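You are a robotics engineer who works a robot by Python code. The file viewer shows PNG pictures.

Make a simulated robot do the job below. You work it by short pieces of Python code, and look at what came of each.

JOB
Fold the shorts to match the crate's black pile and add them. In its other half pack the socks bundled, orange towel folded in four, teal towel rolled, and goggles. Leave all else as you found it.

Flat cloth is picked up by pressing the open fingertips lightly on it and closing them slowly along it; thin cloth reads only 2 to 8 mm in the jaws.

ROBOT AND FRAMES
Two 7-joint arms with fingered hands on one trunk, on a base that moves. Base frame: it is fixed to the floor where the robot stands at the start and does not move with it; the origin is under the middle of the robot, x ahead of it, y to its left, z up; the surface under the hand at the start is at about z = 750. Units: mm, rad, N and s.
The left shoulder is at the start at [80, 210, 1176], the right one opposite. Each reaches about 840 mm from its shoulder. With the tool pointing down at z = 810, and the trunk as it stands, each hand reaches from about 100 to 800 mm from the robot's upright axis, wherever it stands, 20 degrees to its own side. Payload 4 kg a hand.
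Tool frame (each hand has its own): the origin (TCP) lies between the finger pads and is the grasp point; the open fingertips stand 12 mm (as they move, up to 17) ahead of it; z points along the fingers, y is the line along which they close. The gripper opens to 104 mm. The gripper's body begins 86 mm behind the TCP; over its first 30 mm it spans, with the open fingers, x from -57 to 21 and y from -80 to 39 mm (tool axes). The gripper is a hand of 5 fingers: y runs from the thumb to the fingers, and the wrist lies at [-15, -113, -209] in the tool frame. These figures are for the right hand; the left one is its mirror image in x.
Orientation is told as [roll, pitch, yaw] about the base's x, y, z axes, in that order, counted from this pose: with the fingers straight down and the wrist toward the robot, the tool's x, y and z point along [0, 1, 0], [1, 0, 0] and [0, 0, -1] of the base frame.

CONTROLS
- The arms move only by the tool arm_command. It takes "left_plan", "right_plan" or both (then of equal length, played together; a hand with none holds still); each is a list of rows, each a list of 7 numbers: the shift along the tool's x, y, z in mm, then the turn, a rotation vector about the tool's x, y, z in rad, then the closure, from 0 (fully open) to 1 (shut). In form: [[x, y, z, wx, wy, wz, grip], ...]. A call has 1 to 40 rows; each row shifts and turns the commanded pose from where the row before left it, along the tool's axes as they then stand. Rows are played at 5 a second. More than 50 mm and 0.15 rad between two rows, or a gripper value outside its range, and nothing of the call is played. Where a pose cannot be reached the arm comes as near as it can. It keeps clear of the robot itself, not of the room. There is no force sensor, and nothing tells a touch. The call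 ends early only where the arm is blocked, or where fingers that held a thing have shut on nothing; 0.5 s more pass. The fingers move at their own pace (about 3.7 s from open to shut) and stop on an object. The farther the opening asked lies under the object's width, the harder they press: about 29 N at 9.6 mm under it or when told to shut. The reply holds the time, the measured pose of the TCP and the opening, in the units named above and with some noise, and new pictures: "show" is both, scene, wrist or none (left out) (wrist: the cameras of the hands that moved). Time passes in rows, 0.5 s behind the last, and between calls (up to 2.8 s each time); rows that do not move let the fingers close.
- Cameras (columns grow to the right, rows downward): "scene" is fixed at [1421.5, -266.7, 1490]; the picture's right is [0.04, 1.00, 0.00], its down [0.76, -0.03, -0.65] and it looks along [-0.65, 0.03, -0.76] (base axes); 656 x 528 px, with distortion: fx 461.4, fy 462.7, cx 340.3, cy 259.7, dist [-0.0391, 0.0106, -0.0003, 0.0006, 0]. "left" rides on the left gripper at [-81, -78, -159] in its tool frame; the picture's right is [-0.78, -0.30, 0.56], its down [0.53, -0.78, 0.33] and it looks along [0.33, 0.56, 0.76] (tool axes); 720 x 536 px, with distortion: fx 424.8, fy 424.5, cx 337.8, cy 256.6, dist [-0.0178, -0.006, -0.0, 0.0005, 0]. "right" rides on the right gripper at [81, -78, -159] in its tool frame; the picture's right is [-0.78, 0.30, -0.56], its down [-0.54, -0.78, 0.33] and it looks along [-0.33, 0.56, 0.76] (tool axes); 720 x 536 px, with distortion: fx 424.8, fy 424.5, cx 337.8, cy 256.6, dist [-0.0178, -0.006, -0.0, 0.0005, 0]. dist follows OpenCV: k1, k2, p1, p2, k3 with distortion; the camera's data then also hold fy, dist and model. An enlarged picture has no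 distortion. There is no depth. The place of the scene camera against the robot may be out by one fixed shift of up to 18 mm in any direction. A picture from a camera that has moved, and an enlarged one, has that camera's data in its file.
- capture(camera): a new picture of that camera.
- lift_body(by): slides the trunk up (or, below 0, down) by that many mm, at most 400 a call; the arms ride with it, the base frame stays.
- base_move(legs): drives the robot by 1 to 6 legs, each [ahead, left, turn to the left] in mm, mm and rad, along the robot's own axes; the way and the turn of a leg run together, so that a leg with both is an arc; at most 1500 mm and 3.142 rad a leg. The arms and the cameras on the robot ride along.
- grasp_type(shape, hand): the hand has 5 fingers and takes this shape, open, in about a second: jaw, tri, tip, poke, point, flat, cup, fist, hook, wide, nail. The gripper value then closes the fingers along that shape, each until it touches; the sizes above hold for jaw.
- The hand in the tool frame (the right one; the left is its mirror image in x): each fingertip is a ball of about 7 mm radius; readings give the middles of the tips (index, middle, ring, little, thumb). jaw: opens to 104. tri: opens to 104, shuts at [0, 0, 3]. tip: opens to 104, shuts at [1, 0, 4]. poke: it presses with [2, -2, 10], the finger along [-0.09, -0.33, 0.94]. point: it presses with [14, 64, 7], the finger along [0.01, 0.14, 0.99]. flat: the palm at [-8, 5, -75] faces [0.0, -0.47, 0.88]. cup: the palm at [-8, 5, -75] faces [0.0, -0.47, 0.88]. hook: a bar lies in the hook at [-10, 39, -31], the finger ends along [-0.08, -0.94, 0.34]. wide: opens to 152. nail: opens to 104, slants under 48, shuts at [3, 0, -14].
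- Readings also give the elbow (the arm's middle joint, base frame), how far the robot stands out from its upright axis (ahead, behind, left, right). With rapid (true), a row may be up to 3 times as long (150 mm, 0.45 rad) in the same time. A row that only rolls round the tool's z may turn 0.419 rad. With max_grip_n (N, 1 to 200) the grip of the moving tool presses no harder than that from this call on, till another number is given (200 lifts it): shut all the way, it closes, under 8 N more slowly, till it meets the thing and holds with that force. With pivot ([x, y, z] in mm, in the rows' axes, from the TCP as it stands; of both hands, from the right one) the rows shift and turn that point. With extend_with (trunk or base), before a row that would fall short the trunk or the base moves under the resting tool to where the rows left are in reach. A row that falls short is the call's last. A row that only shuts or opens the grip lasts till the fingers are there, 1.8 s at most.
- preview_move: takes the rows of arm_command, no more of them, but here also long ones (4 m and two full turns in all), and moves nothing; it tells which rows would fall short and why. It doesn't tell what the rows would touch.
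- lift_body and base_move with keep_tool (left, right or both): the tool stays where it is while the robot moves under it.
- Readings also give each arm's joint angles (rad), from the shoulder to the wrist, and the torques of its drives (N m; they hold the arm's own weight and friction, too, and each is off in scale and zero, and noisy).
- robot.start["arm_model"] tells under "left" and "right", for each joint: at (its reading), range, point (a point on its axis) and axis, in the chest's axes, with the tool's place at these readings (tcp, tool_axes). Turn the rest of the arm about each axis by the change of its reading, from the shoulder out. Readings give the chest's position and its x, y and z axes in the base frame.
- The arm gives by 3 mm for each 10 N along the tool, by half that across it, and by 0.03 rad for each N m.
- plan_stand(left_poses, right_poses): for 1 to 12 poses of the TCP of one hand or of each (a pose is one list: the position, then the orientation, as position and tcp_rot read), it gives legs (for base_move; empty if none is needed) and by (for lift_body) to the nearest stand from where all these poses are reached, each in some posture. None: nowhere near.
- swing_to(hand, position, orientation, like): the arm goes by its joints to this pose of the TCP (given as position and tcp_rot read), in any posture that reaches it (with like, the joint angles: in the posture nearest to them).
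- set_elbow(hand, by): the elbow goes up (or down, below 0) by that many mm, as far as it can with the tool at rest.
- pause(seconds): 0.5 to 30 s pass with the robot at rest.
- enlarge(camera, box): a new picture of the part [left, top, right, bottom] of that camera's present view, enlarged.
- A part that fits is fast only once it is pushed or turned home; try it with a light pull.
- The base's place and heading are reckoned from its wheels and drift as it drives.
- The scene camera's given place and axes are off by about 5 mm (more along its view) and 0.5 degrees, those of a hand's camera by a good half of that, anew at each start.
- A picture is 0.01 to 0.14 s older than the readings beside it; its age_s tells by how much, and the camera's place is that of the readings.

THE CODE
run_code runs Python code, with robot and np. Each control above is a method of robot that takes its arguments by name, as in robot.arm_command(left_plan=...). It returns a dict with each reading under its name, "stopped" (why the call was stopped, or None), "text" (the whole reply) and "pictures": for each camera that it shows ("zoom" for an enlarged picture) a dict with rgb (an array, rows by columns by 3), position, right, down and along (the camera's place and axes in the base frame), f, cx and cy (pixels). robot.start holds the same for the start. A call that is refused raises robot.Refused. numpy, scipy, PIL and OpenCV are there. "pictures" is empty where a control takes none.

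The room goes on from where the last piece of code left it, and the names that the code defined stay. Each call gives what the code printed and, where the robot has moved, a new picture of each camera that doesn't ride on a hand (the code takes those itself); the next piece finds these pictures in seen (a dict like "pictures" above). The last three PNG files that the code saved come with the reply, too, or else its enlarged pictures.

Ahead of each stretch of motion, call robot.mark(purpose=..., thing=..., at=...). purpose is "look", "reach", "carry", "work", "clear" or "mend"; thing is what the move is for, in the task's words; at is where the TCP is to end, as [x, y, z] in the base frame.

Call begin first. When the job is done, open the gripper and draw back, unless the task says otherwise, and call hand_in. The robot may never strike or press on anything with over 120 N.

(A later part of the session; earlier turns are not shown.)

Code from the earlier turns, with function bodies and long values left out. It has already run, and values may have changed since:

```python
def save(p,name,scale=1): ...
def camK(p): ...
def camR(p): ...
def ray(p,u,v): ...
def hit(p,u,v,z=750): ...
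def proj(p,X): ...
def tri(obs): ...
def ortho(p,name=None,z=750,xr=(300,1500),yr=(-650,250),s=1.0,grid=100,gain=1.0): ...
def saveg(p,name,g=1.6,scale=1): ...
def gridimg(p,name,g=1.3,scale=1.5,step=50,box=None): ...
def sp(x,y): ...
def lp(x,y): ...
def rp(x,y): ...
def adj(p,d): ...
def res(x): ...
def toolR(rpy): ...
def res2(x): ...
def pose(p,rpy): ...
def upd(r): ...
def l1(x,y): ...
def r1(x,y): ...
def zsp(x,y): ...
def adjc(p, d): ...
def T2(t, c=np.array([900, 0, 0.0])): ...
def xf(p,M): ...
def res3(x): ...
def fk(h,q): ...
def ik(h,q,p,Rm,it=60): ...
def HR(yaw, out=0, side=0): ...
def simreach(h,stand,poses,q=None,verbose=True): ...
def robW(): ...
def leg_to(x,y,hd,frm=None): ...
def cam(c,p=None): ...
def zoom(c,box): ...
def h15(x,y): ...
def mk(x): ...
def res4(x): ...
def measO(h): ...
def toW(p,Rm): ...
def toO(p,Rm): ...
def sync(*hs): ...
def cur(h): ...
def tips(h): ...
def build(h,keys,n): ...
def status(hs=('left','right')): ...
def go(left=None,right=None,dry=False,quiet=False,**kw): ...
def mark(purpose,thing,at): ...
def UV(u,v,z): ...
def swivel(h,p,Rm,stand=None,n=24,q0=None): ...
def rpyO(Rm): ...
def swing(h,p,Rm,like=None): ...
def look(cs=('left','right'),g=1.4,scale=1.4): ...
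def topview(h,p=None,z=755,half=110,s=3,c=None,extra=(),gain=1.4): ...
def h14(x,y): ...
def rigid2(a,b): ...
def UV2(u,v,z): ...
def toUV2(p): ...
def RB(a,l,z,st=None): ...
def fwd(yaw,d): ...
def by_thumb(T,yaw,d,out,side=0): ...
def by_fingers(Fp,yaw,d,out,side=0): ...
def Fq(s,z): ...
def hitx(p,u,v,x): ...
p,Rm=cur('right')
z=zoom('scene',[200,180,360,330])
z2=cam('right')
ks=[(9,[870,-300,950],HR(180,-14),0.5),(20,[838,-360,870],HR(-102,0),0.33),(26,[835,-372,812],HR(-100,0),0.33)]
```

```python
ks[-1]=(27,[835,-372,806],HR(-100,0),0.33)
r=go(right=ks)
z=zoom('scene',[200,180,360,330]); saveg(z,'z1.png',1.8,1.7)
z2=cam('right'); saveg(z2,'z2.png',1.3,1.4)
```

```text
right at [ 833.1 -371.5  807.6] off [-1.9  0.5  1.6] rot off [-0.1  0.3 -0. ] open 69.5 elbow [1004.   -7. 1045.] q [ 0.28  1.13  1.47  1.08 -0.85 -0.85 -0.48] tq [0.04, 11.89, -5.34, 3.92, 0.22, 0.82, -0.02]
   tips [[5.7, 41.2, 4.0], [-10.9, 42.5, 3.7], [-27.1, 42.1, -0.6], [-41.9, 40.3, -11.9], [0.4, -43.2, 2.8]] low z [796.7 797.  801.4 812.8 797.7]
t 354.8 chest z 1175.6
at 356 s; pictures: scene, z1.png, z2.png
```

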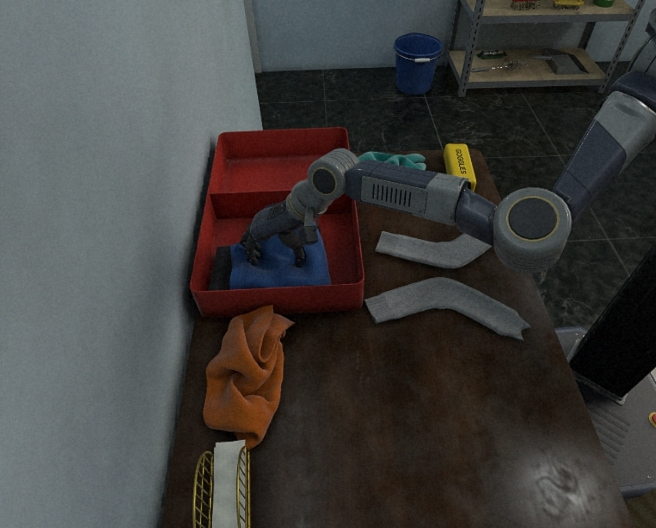

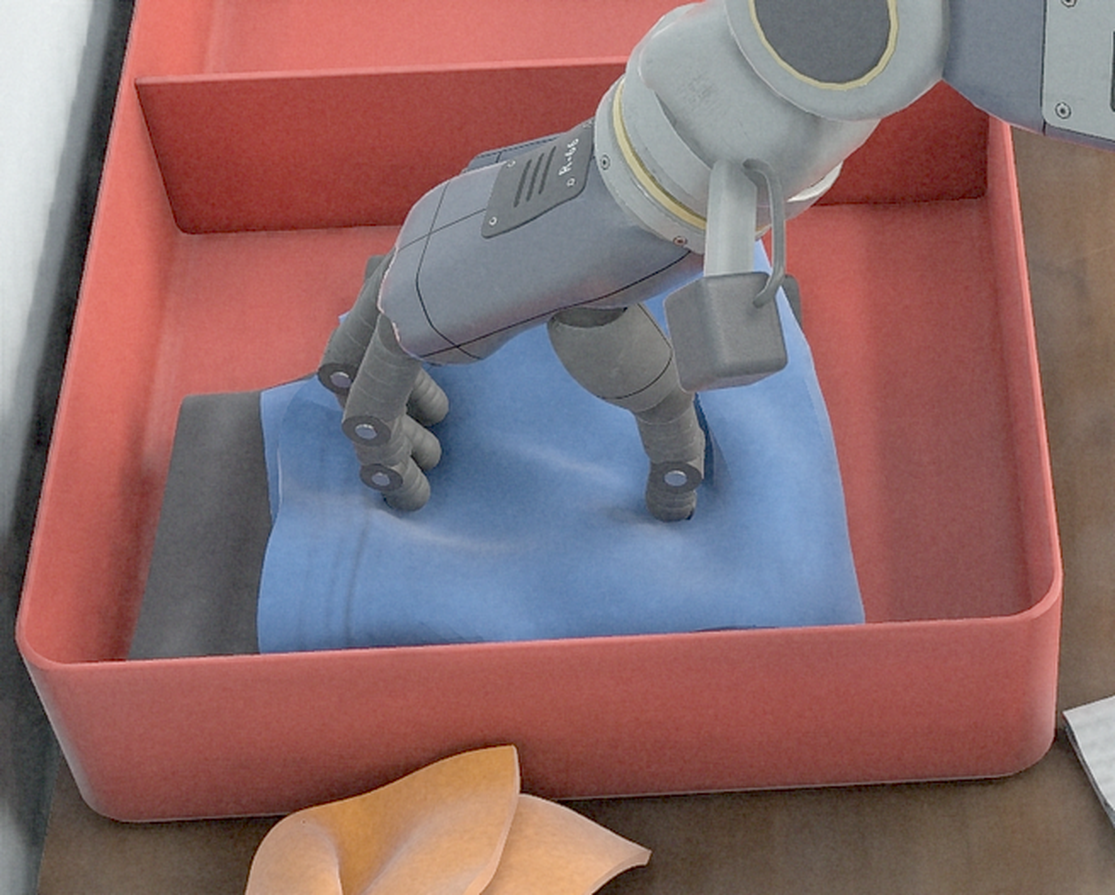

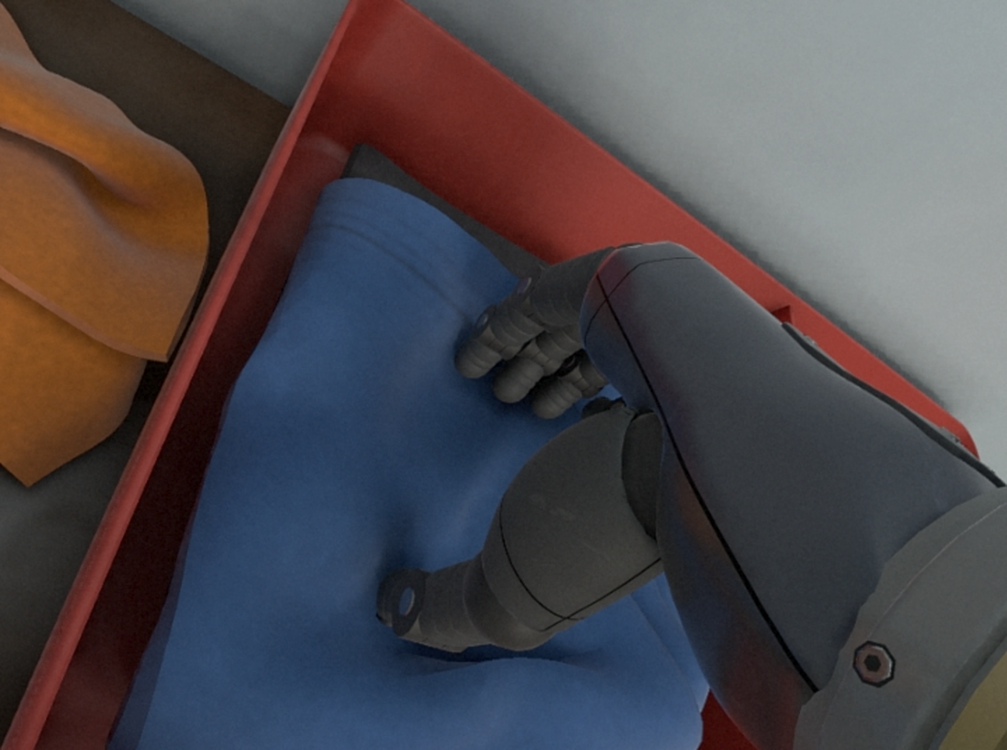

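```python
p,Rm=cur('right')
mark('work','folded shorts',p+[-18,-26,0])
r=go(right=[(4,p+[-9,-13,0],None,None)])
z=zoom('scene',[200,180,360,330]); saveg(z,'z1.png',1.8,1.7)
ortho(z,'o1.png',z=790,xr=(660,940),yr=(-530,-200),s=3,grid=20,gain=1.8)
```

```text
right at [ 823.6 -384.4  806.3] off [-2.4  0.6  0.3] rot off [-0.1  0.3 -0. ] open 69.5 elbow [ 992.  -19. 1051.] q [ 0.34  1.15  1.47  1.01 -0.88 -0.83 -0.47] tq [0.68, 12.94, -5.57, 3.43, 0.14, 1.13, 0.01]
   tips [[5.7, 41.2, 4.0], [-10.9, 42.5, 3.7], [-27.1, 42.1, -0.6], [-41.9, 40.3, -11.9], [0.5, -41.8, 2.7]] low z [795.4 795.7 800.1 811.5 796.5]
t 357.9 chest z 1175.3
at 358 s; pictures: scene, z1.png, o1.png
```

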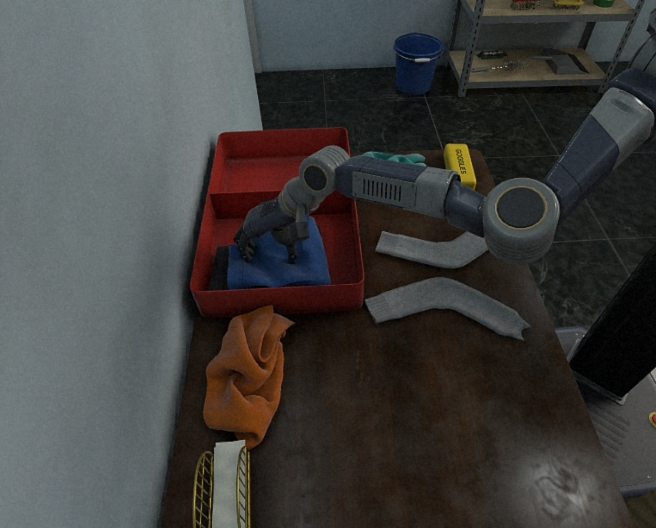

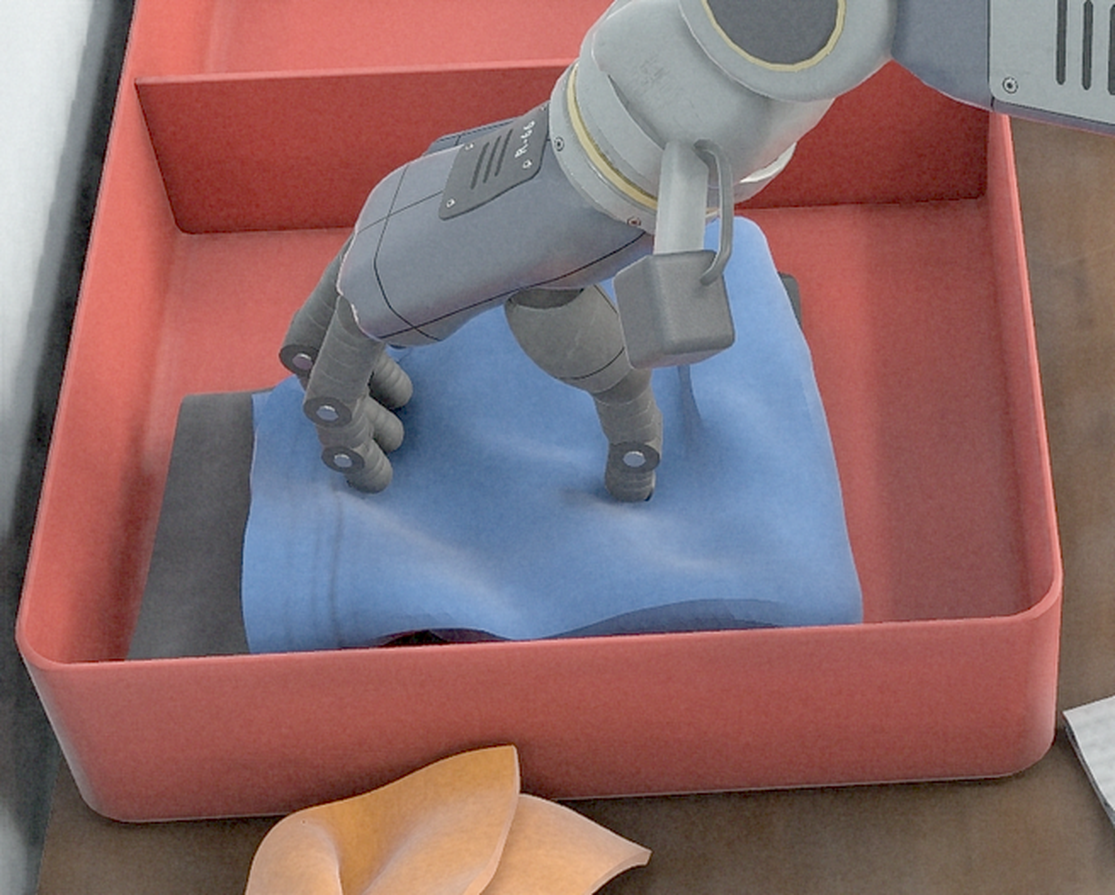

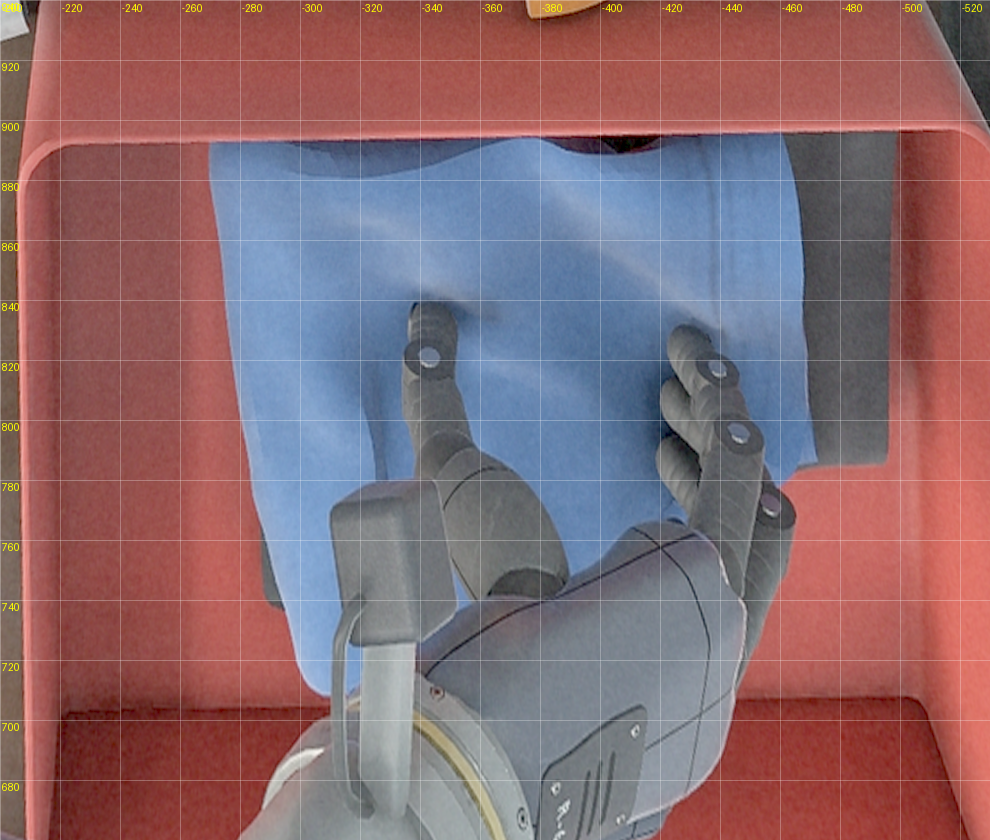

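```python
z2=cam('right'); saveg(z2,'z2.png',1.6,1.4)
ortho(z2,'o2.png',z=797,xr=(660,940),yr=(-530,-200),s=3,grid=20,gain=1.8)
```

```text
at 360 s; pictures: z2.png, o2.png
```

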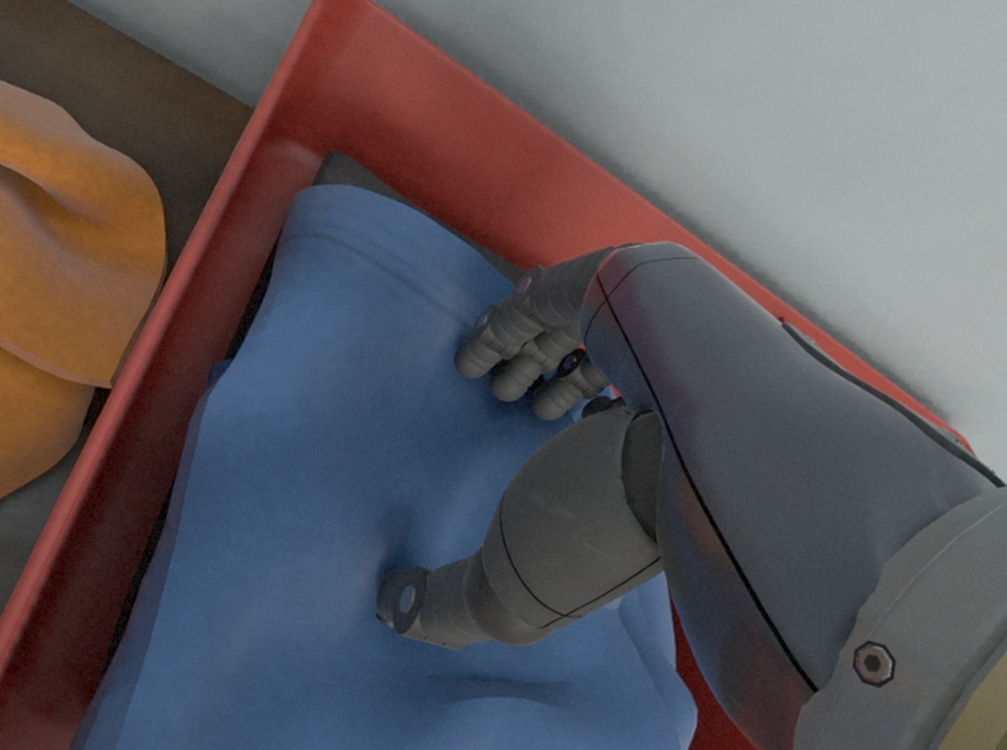

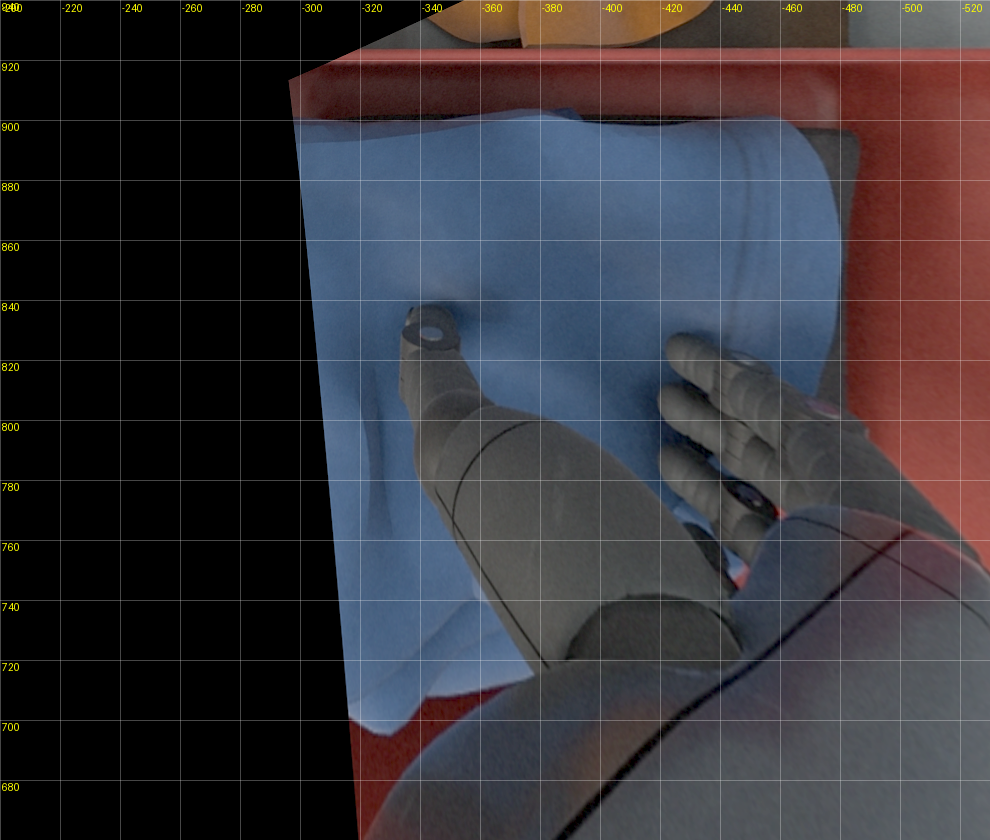

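```python
p,Rm=cur('right')
r=go(right=[(5,p+[4,-14,-2.5],None,None)])
z=zoom('scene',[200,180,360,330]); saveg(z,'z1.png',1.8,1.7)
ortho(z,'o1.png',z=797,xr=(660,940),yr=(-530,-200),s=3,grid=20,gain=1.8)
```

```text
right at [ 827.7 -398.8  804.1] off [-2.3  0.2  0.6] rot off [ 0.1  0.3 -0.2] open 47.6 elbow [ 983.  -25. 1053.] q [ 0.38  1.16  1.44  0.92 -0.93 -0.8  -0.4 ] tq [-0.04, 13.46, -5.5, 2.91, 0.29, 1.19, 0.04]
   tips [[6.2, 28.4, 2.8], [-11.3, 29.8, 4.7], [-26.7, 23.7, 0.0], [-42.9, 26.1, -12.4], [-1.2, -35.6, 2.5]] low z [794.3 792.5 797.2 809.7 794.6]
t 364.0 chest z 1175.3
at 364 s; pictures: scene, z1.png, o1.png
```

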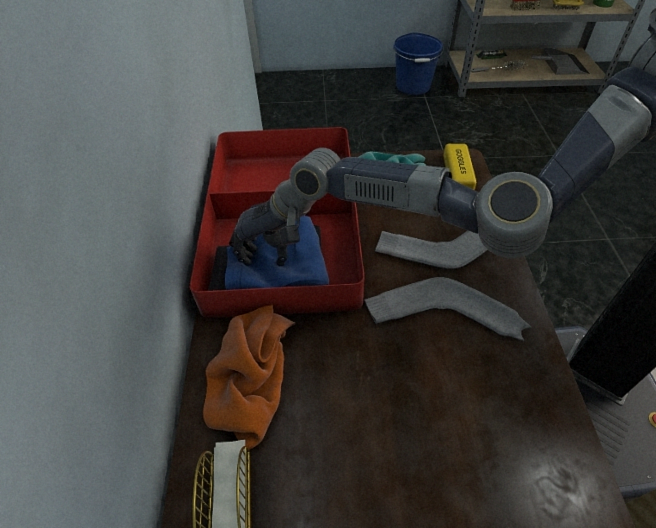

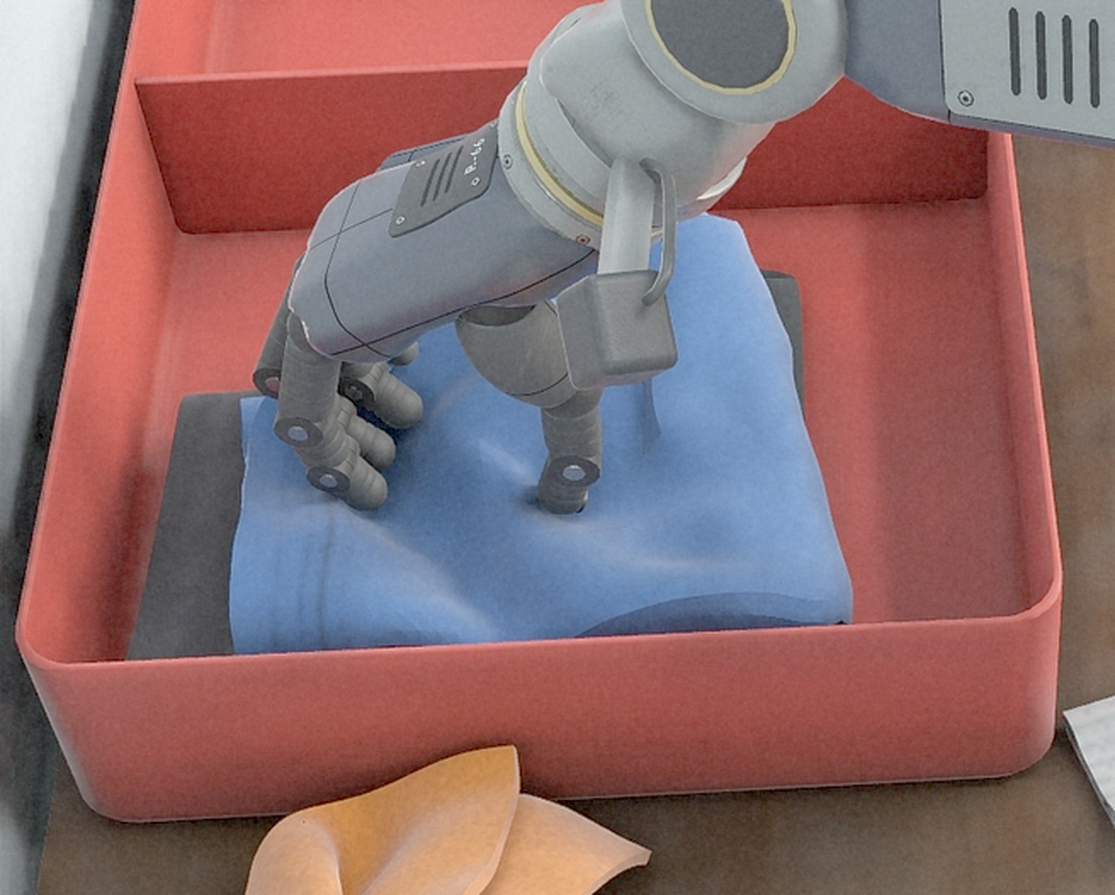

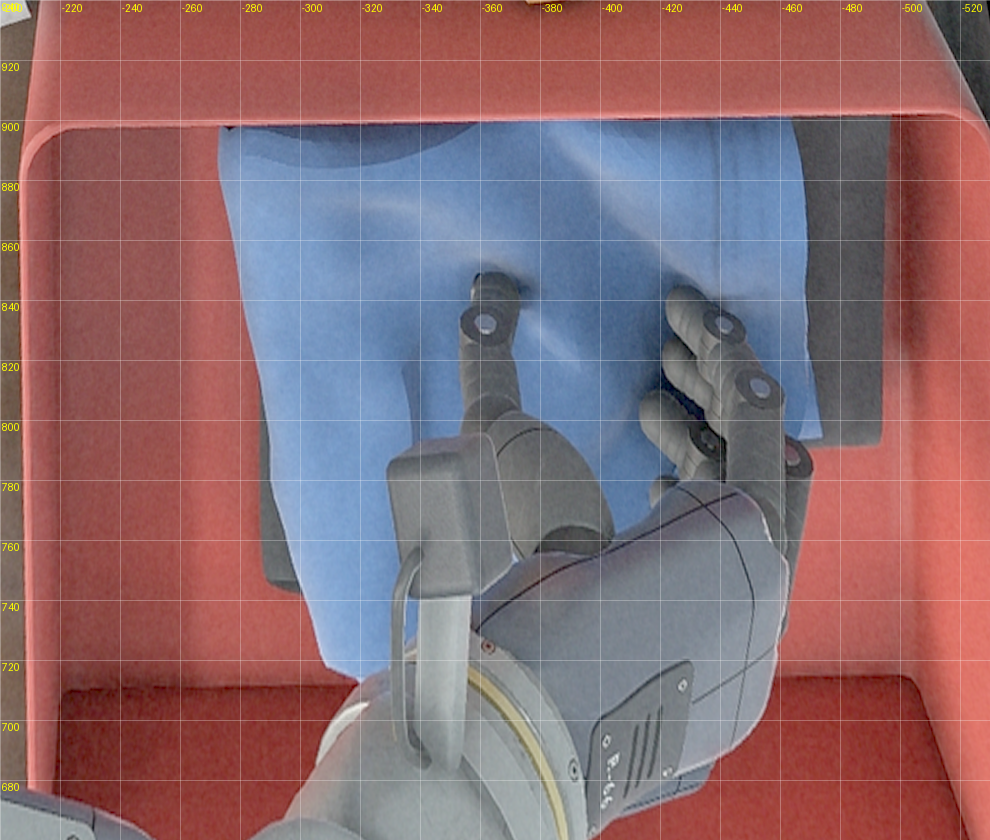

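```python
T=tips('right')[4]; print(T)
k=by_thumb([T[0],T[1],T[2]+0.5],-100,88,0); print(k[0],k[2])
r=go(right=[(5,*k)],max_grip_n=200)
z=zoom('scene',[200,180,360,330]); saveg(z,'z1.png',1.8,1.7)
ortho(z,'o1.png',z=797,xr=(660,940),yr=(-530,-200),s=3,grid=20,gain=1.8)
```

```text
[ 832.76172351 -363.55014446  801.60603122]
[ 825.12120369 -406.88168559  805.10603122] 0.28846153846153844
right at [ 822.5 -406.3  805.4] off [-2.6  0.5  0.3] rot off [ 0.   0.3 -0. ] open 79.2 elbow [ 974.  -31. 1055.] q [ 0.41  1.17  1.43  0.87 -0.94 -0.8  -0.39] tq [0.21, 13.84, -5.06, 3.59, 0.16, 1.1, 0.0]
   tips [[6.6, 45.6, 4.1], [-11.3, 42.8, 3.7], [-27.2, 43.0, 0.3], [-41.8, 43.4, -12.8], [-0.5, -48.9, 3.0]] low z [794.3 794.8 798.2 811.4 795.4]
t 367.8 chest z 1175.3
at 368 s; pictures: scene, z1.png, o1.png
```

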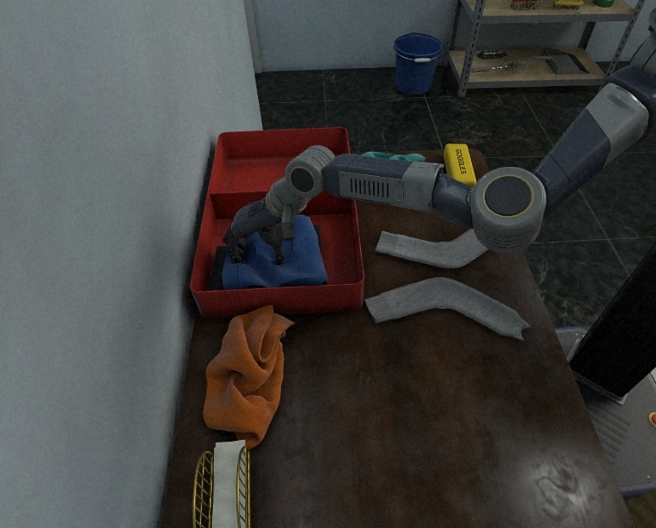

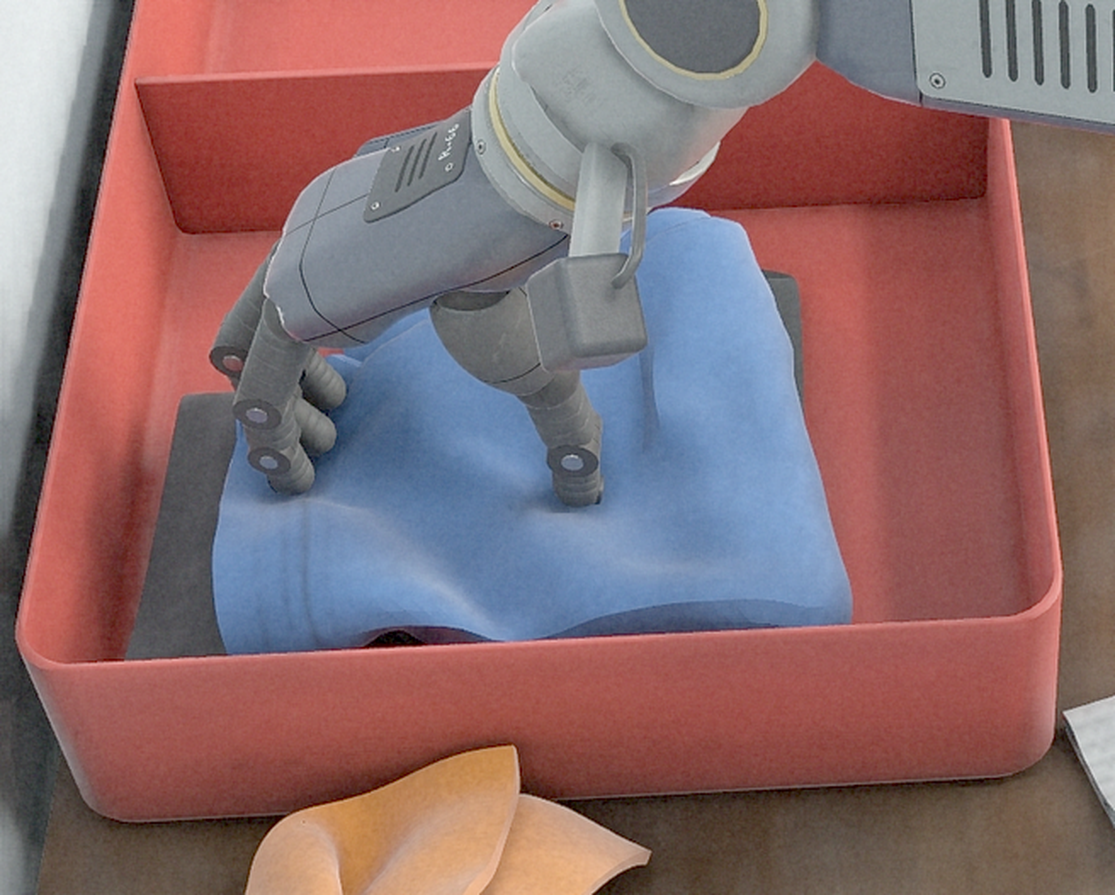

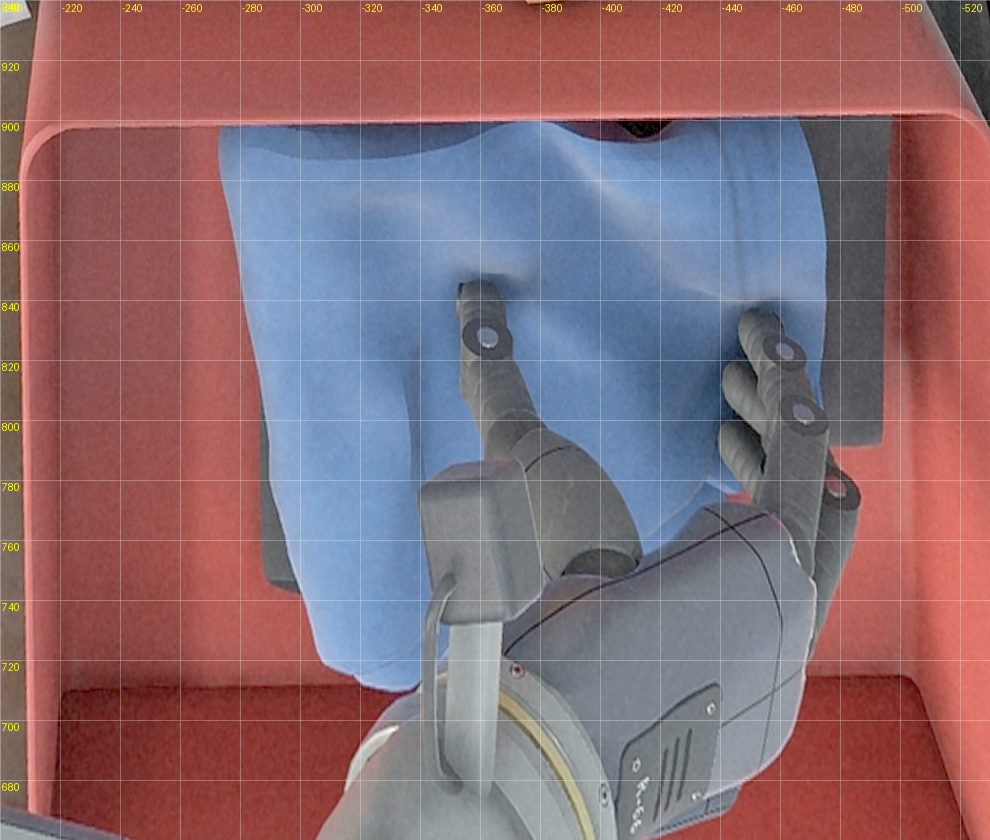

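```python
p,Rm=cur('right')
mark('clear','folded shorts',[880,-230,950])
r=go(right=[(3,p+[0,3,35],None,None),(11,[850,-260,950],HR(-92,-4),0.55)])
z=zoom('scene',[200,180,360,330]); saveg(z,'z1.png',1.8,1.7)
z2=cam('right'); saveg(z2,'z2.png',1.5,1.4)
ortho(z2,'o2.png',z=797,xr=(660,940),yr=(-530,-200),s=3,grid=20,gain=1.6)
```

```text
right at [ 848.3 -259.3  949.8] off [-1.7  0.7 -0.2] rot off [-0.3  0.2 -0. ] open 46.0 elbow [1069.   23. 1107.] q [ 0.03  1.35  1.4   1.69 -0.95 -1.35 -0.82] tq [0.69, 11.33, -7.48, 1.32, 0.34, 0.67, 0.06]
   tips [[5.9, 29.2, 3.8], [-9.9, 31.0, 3.6], [-27.1, 31.1, 0.2], [-42.4, 33.0, -11.8], [-0.1, -30.9, 3.3]] low z [937.1 937.2 940.7 952.6 941.5]
t 371.0 chest z 1174.6
at 372 s; pictures: scene, z1.png, z2.png, o2.png
```

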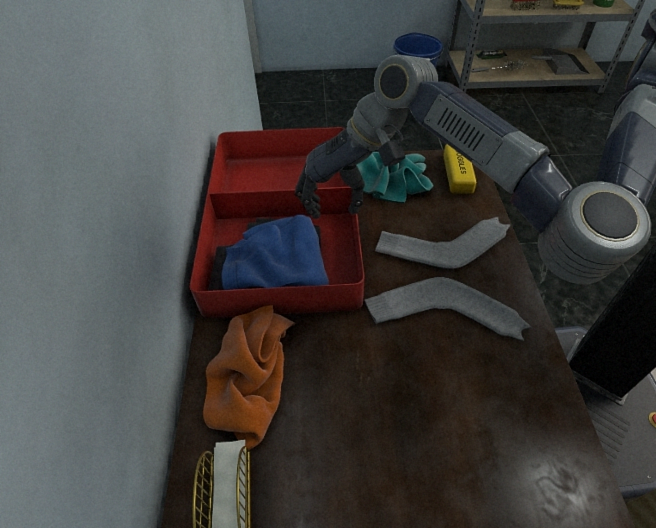

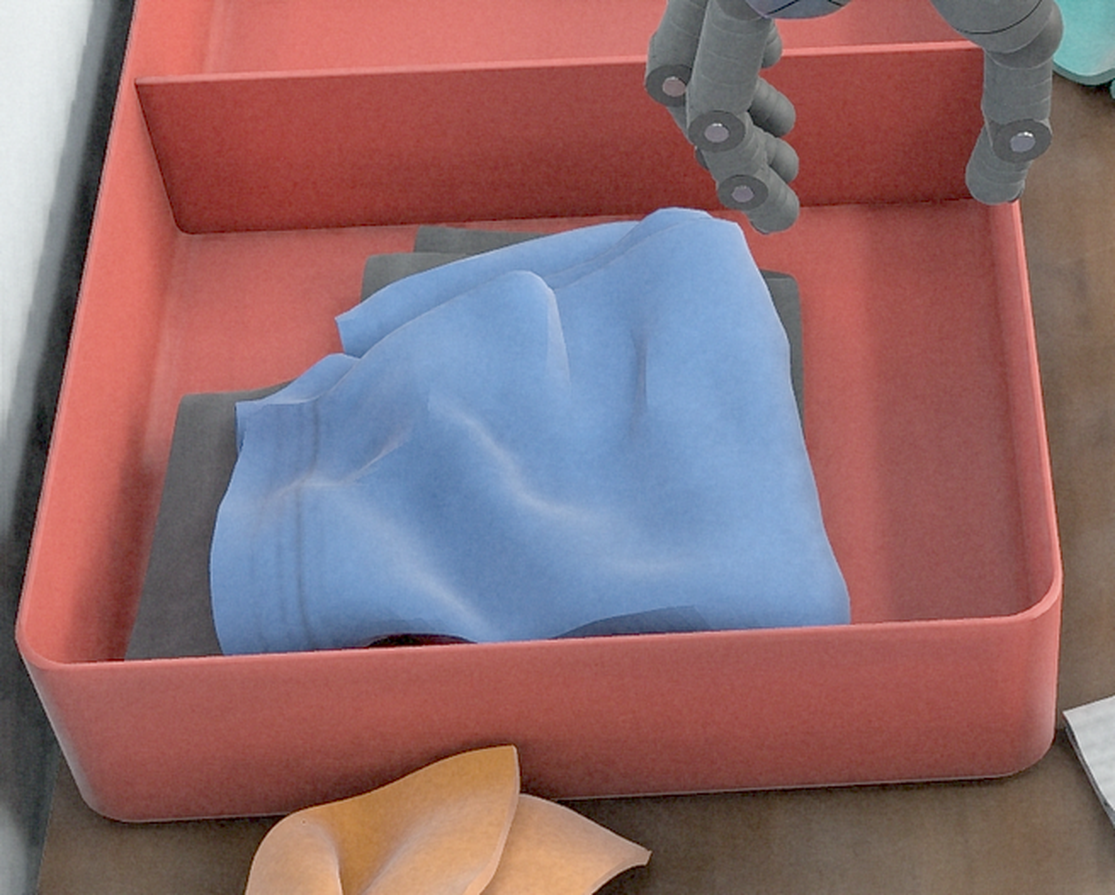

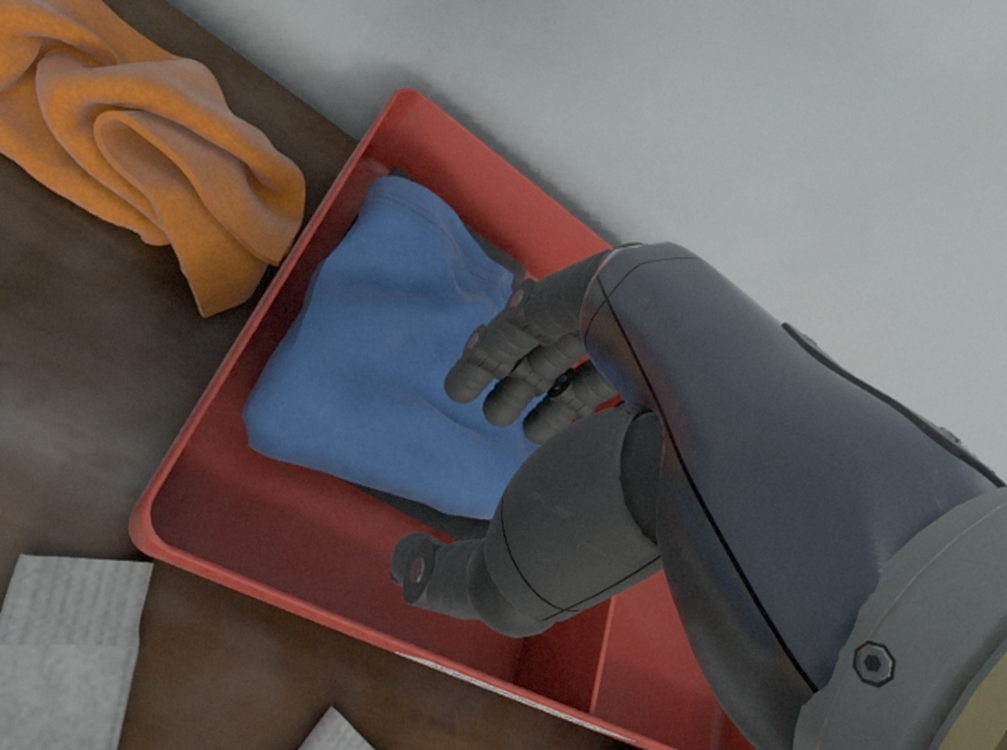

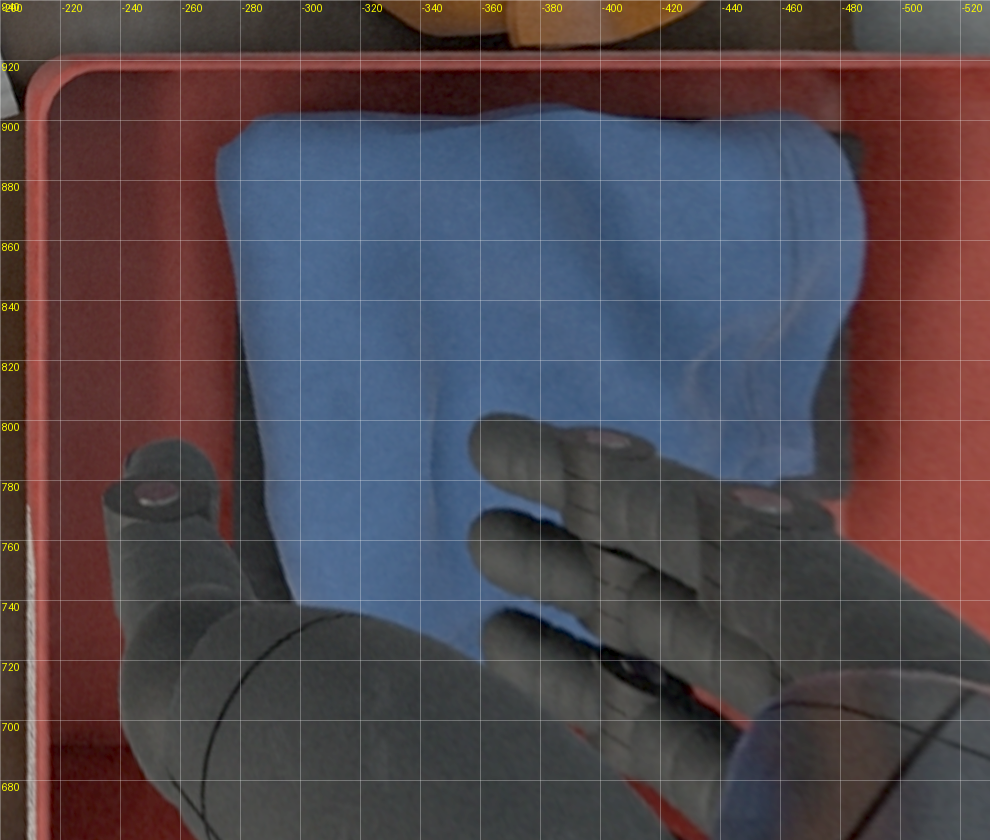

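```python
k1=by_fingers([868,-452,830],-92,72,-7); k2=by_fingers([874,-454,795],-92,72,-7)
print(k1[0],k2[0],k2[2])
mark('work','folded shorts',k2[0])
ks=[(9,*k1),(14,*k2)]
go(right=ks,dry=True)
r=go(right=ks)
z=zoom('scene',[200,180,360,330]); saveg(z,'z1.png',1.8,1.7)
z2=cam('right'); saveg(z2,'z2.png',1.5,1.4)
```

```text
[ 869.23000429 -416.77728572  838.35748097] [ 875.23000429 -418.77728572  803.35748097] 0.4423076923076923
right max step 31.9 rot 0.006
every row is in reach
right fingertips at the last pose, as now bent (base frame): [[917.0, -442.0, 796.0], [900.0, -443.0, 796.0], [884.0, -444.0, 800.0], [868.0, -447.0, 811.0], [911.0, -382.0, 804.0]]
right model: max err 0.1 lowest elbow [ 953.  -48. 1072.] last elbow [ 953.  -48. 1072.] q [ 0.51  1.23  1.37  0.57 -1.09 -0.88 -0.27]
right at [ 873.3 -419.   806.6] off [-2.  -0.2  3.2] rot off [-0.8  0.2  0.2] open 58.6 elbow [ 957.  -46. 1068.] q [ 0.49  1.22  1.35  0.62 -1.04 -0.89 -0.3 ] tq [0.43, 11.57, -2.36, 2.86, -0.02, 0.26, -0.02]
   tips [[5.2, 35.7, 5.0], [-10.9, 36.4, 3.4], [-27.4, 35.7, 0.5], [-42.5, 38.4, -11.9], [0.5, -37.4, 2.0]] low z [790.8 792.3 795.3 807.4 801.6]
t 375.5 chest z 1175.6
at 376 s; pictures: scene, z1.png, z2.png
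```

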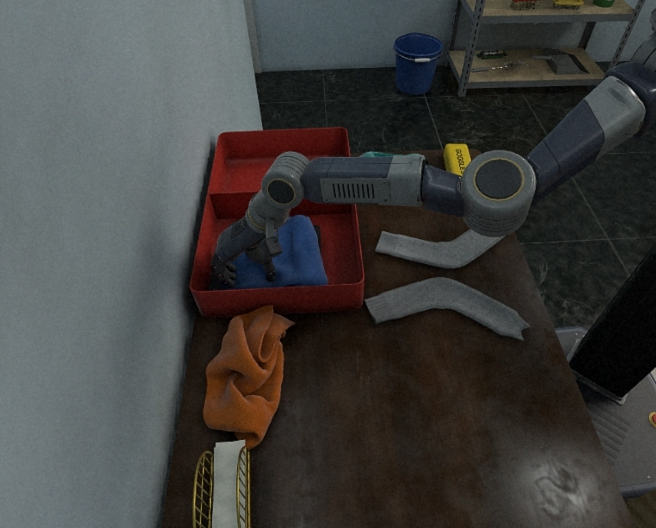

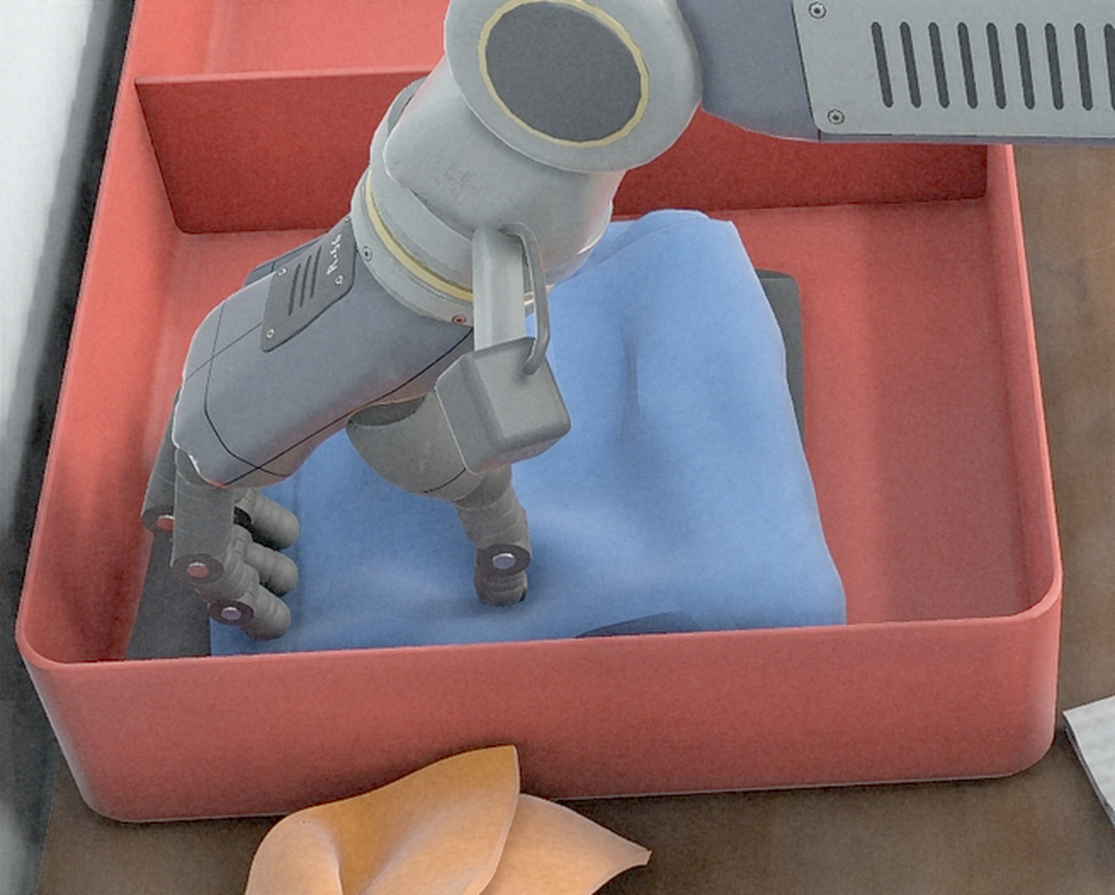

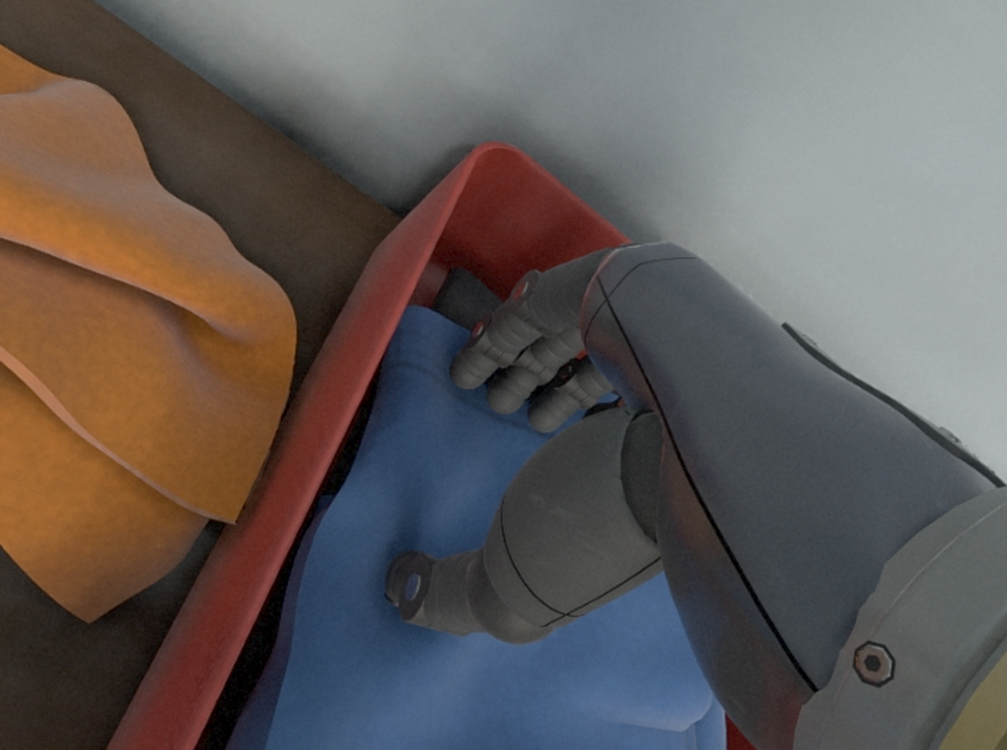

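```python
zs=zoom('scene',[355,195,545,350]); saveg(zs,'z1.png',1.2,1.7)
ortho(zs,'o1.png',z=753,xr=(660,1040),yr=(-230,160),s=2.6,grid=20,gain=1.3)
for hd in (-80,-88):
    st=(929,412,hd,1176); print('heading',hd)
    simreach('right',st,[([900,-160,900],HR(-50,0)),([945,-140,800],HR(10,0)),([945,-140,761],HR(16,0)),([850,-125,860],HR(0,0)),([750,-110,765],HR(-19,0))],q=np.array([0.03,1.0,0.8,1.5,-0.5,-1.0,-0.3]))
    simreach('left',st,[([1100,50,900],HR(-130,0)),([978,42,800],HR(170,0)),([978,42,761],HR(145,0)),([850,60,860],HR(180,0)),([725,77,765],HR(214,0))])
print(robot.start['arm_model']['right'])
```

```text
heading -80
right [ 900 -160  900] err 0.0 elbow [860. 162. 940.] q [-0.49  0.71  0.67  1.57 -0.02 -1.64 -0.69]
right [ 945 -140  800] err 0.0 elbow [835. 121. 955.] q [-0.28  0.8   0.52  0.97  0.28 -1.75 -1.62]
right [ 945 -140  761] err 0.1 elbow [828. 115. 958.] q [-0.24  0.81  0.49  0.8   0.28 -1.68 -1.76]
right [ 850 -125  860] err 0.1 elbow [782. 126. 936.] q [-0.04  0.7   0.35  1.3   0.46 -1.97 -1.44]
right [ 750 -110  765] err 0.0 elbow [754. 180. 901.] q [ 0.1   0.47  0.48  1.33  0.44 -1.75 -1.51]
left [1100   50  900] err 0.0 elbow [1423.  306. 1068.] q [ 1.09  1.19 -1.68  2.13  1.08 -1.05  0.19]
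left [978  42 800] err 0.0 elbow [1334.  176. 1042.] q [ 0.5   1.1  -1.71  1.52  1.65 -1.03 -1.02]
left [978  42 761] err 0.3 elbow [1292.  149. 1033.] q [ 0.31  1.07 -1.67  1.24  1.78 -1.25 -1.54]
left [850  60 860] err 0.0 elbow [1257.  108. 1081.] q [ 0.14  1.24 -1.64  1.59  1.45 -0.89 -0.36]
left [725  77 765] err 0.0 elbow [1125.  117. 1020.] q [-0.35  1.02 -1.63  1.3   0.61 -0.87  0.77]
heading -88
right [ 900 -160  900] err 0.1 elbow [845. 171. 951.] q [-0.57  0.77  0.6   1.43 -0.03 -1.57 -0.67]
right [ 945 -140  800] err 0.0 elbow [819. 124. 977.] q [-0.36  0.9   0.47  0.77  0.29 -1.66 -1.62]
right [ 945 -140  761] err 0.1 elbow [811. 113. 985.] q [-0.32  0.94  0.44  0.56  0.28 -1.58 -1.76]
right [ 850 -125  860] err 0.0 elbow [797. 133. 959.] q [-0.28  0.82  0.53  1.16  0.29 -1.93 -1.53]
right [ 750 -110  765] err 0.0 elbow [765. 180. 918.] q [-0.16  0.59  0.66  1.22  0.3  -1.72 -1.57]
left [1100   50  900] err 0.0 elbow [1426.  305. 1081.] q [ 1.34  1.24 -1.75  2.23  1.08 -1.01  0.21]
left [978  42 800] err 0.0 elbow [1344.  157. 1052.] q [ 0.72  1.13 -1.8   1.65  1.63 -0.97 -0.97]
left [978  42 761] err 0.3 elbow [1305.  129. 1039.] q [ 0.54  1.08 -1.77  1.38  1.78 -1.18 -1.49]
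left [850  60 860] err 0.0 elbow [1261.   80. 1089.] q [ 0.32  1.26 -1.71  1.71  1.39 -0.85 -0.24]
left [725  77 765] err 0.0 elbow [1124.   93. 1009.] q [-0.19  0.97 -1.65  1.41  0.51 -0.94  0.84]
{'at': [0.69307, 0.92328, -0.72641, 1.72124, 0.5599, -1.70955, 0.30456], 'range': [[-1.8675, 1.8675], [-1.15192, 2.16421], [-2.56563, 2.56563], [0.03491, 2.56563], [-2.86234, 2.86234], [-2.00713, 2.00713], [-3.00197, 3.00197]], 'point': [[76.8, -208.7, 70.5], [77.0, -208.8, 0.5], [132.4, -254.7, -53.6], [246.2, -366.3, -191.8], [295.9, -328.3, -116.3], [432.3, -267.6, 22.7], [474.6, -267.6, -33.0]], 'axis': [[0.0025, -0.001, -1.0], [-0.6388, -0.7693, -0.0008], [0.6152, -0.5102, -0.6011], [-0.1708, -0.8305, 0.5302], [0.6688, 0.2975, 0.6814], [0.2396, -0.9538, 0.1812], [0.6046, 0.0006, -0.7966]], 'slides': [False, False, False, False, False, False, False], 'tcp': [546.5, -252.5, -186.1], 'tool_axes': [[-0.0008, 1.0, 0.0001], [1.0, 0.0008, 0.0034], [0.0034, 0.0001, -1.0]]}
at 379 s; pictures: z1.png, o1.png
```

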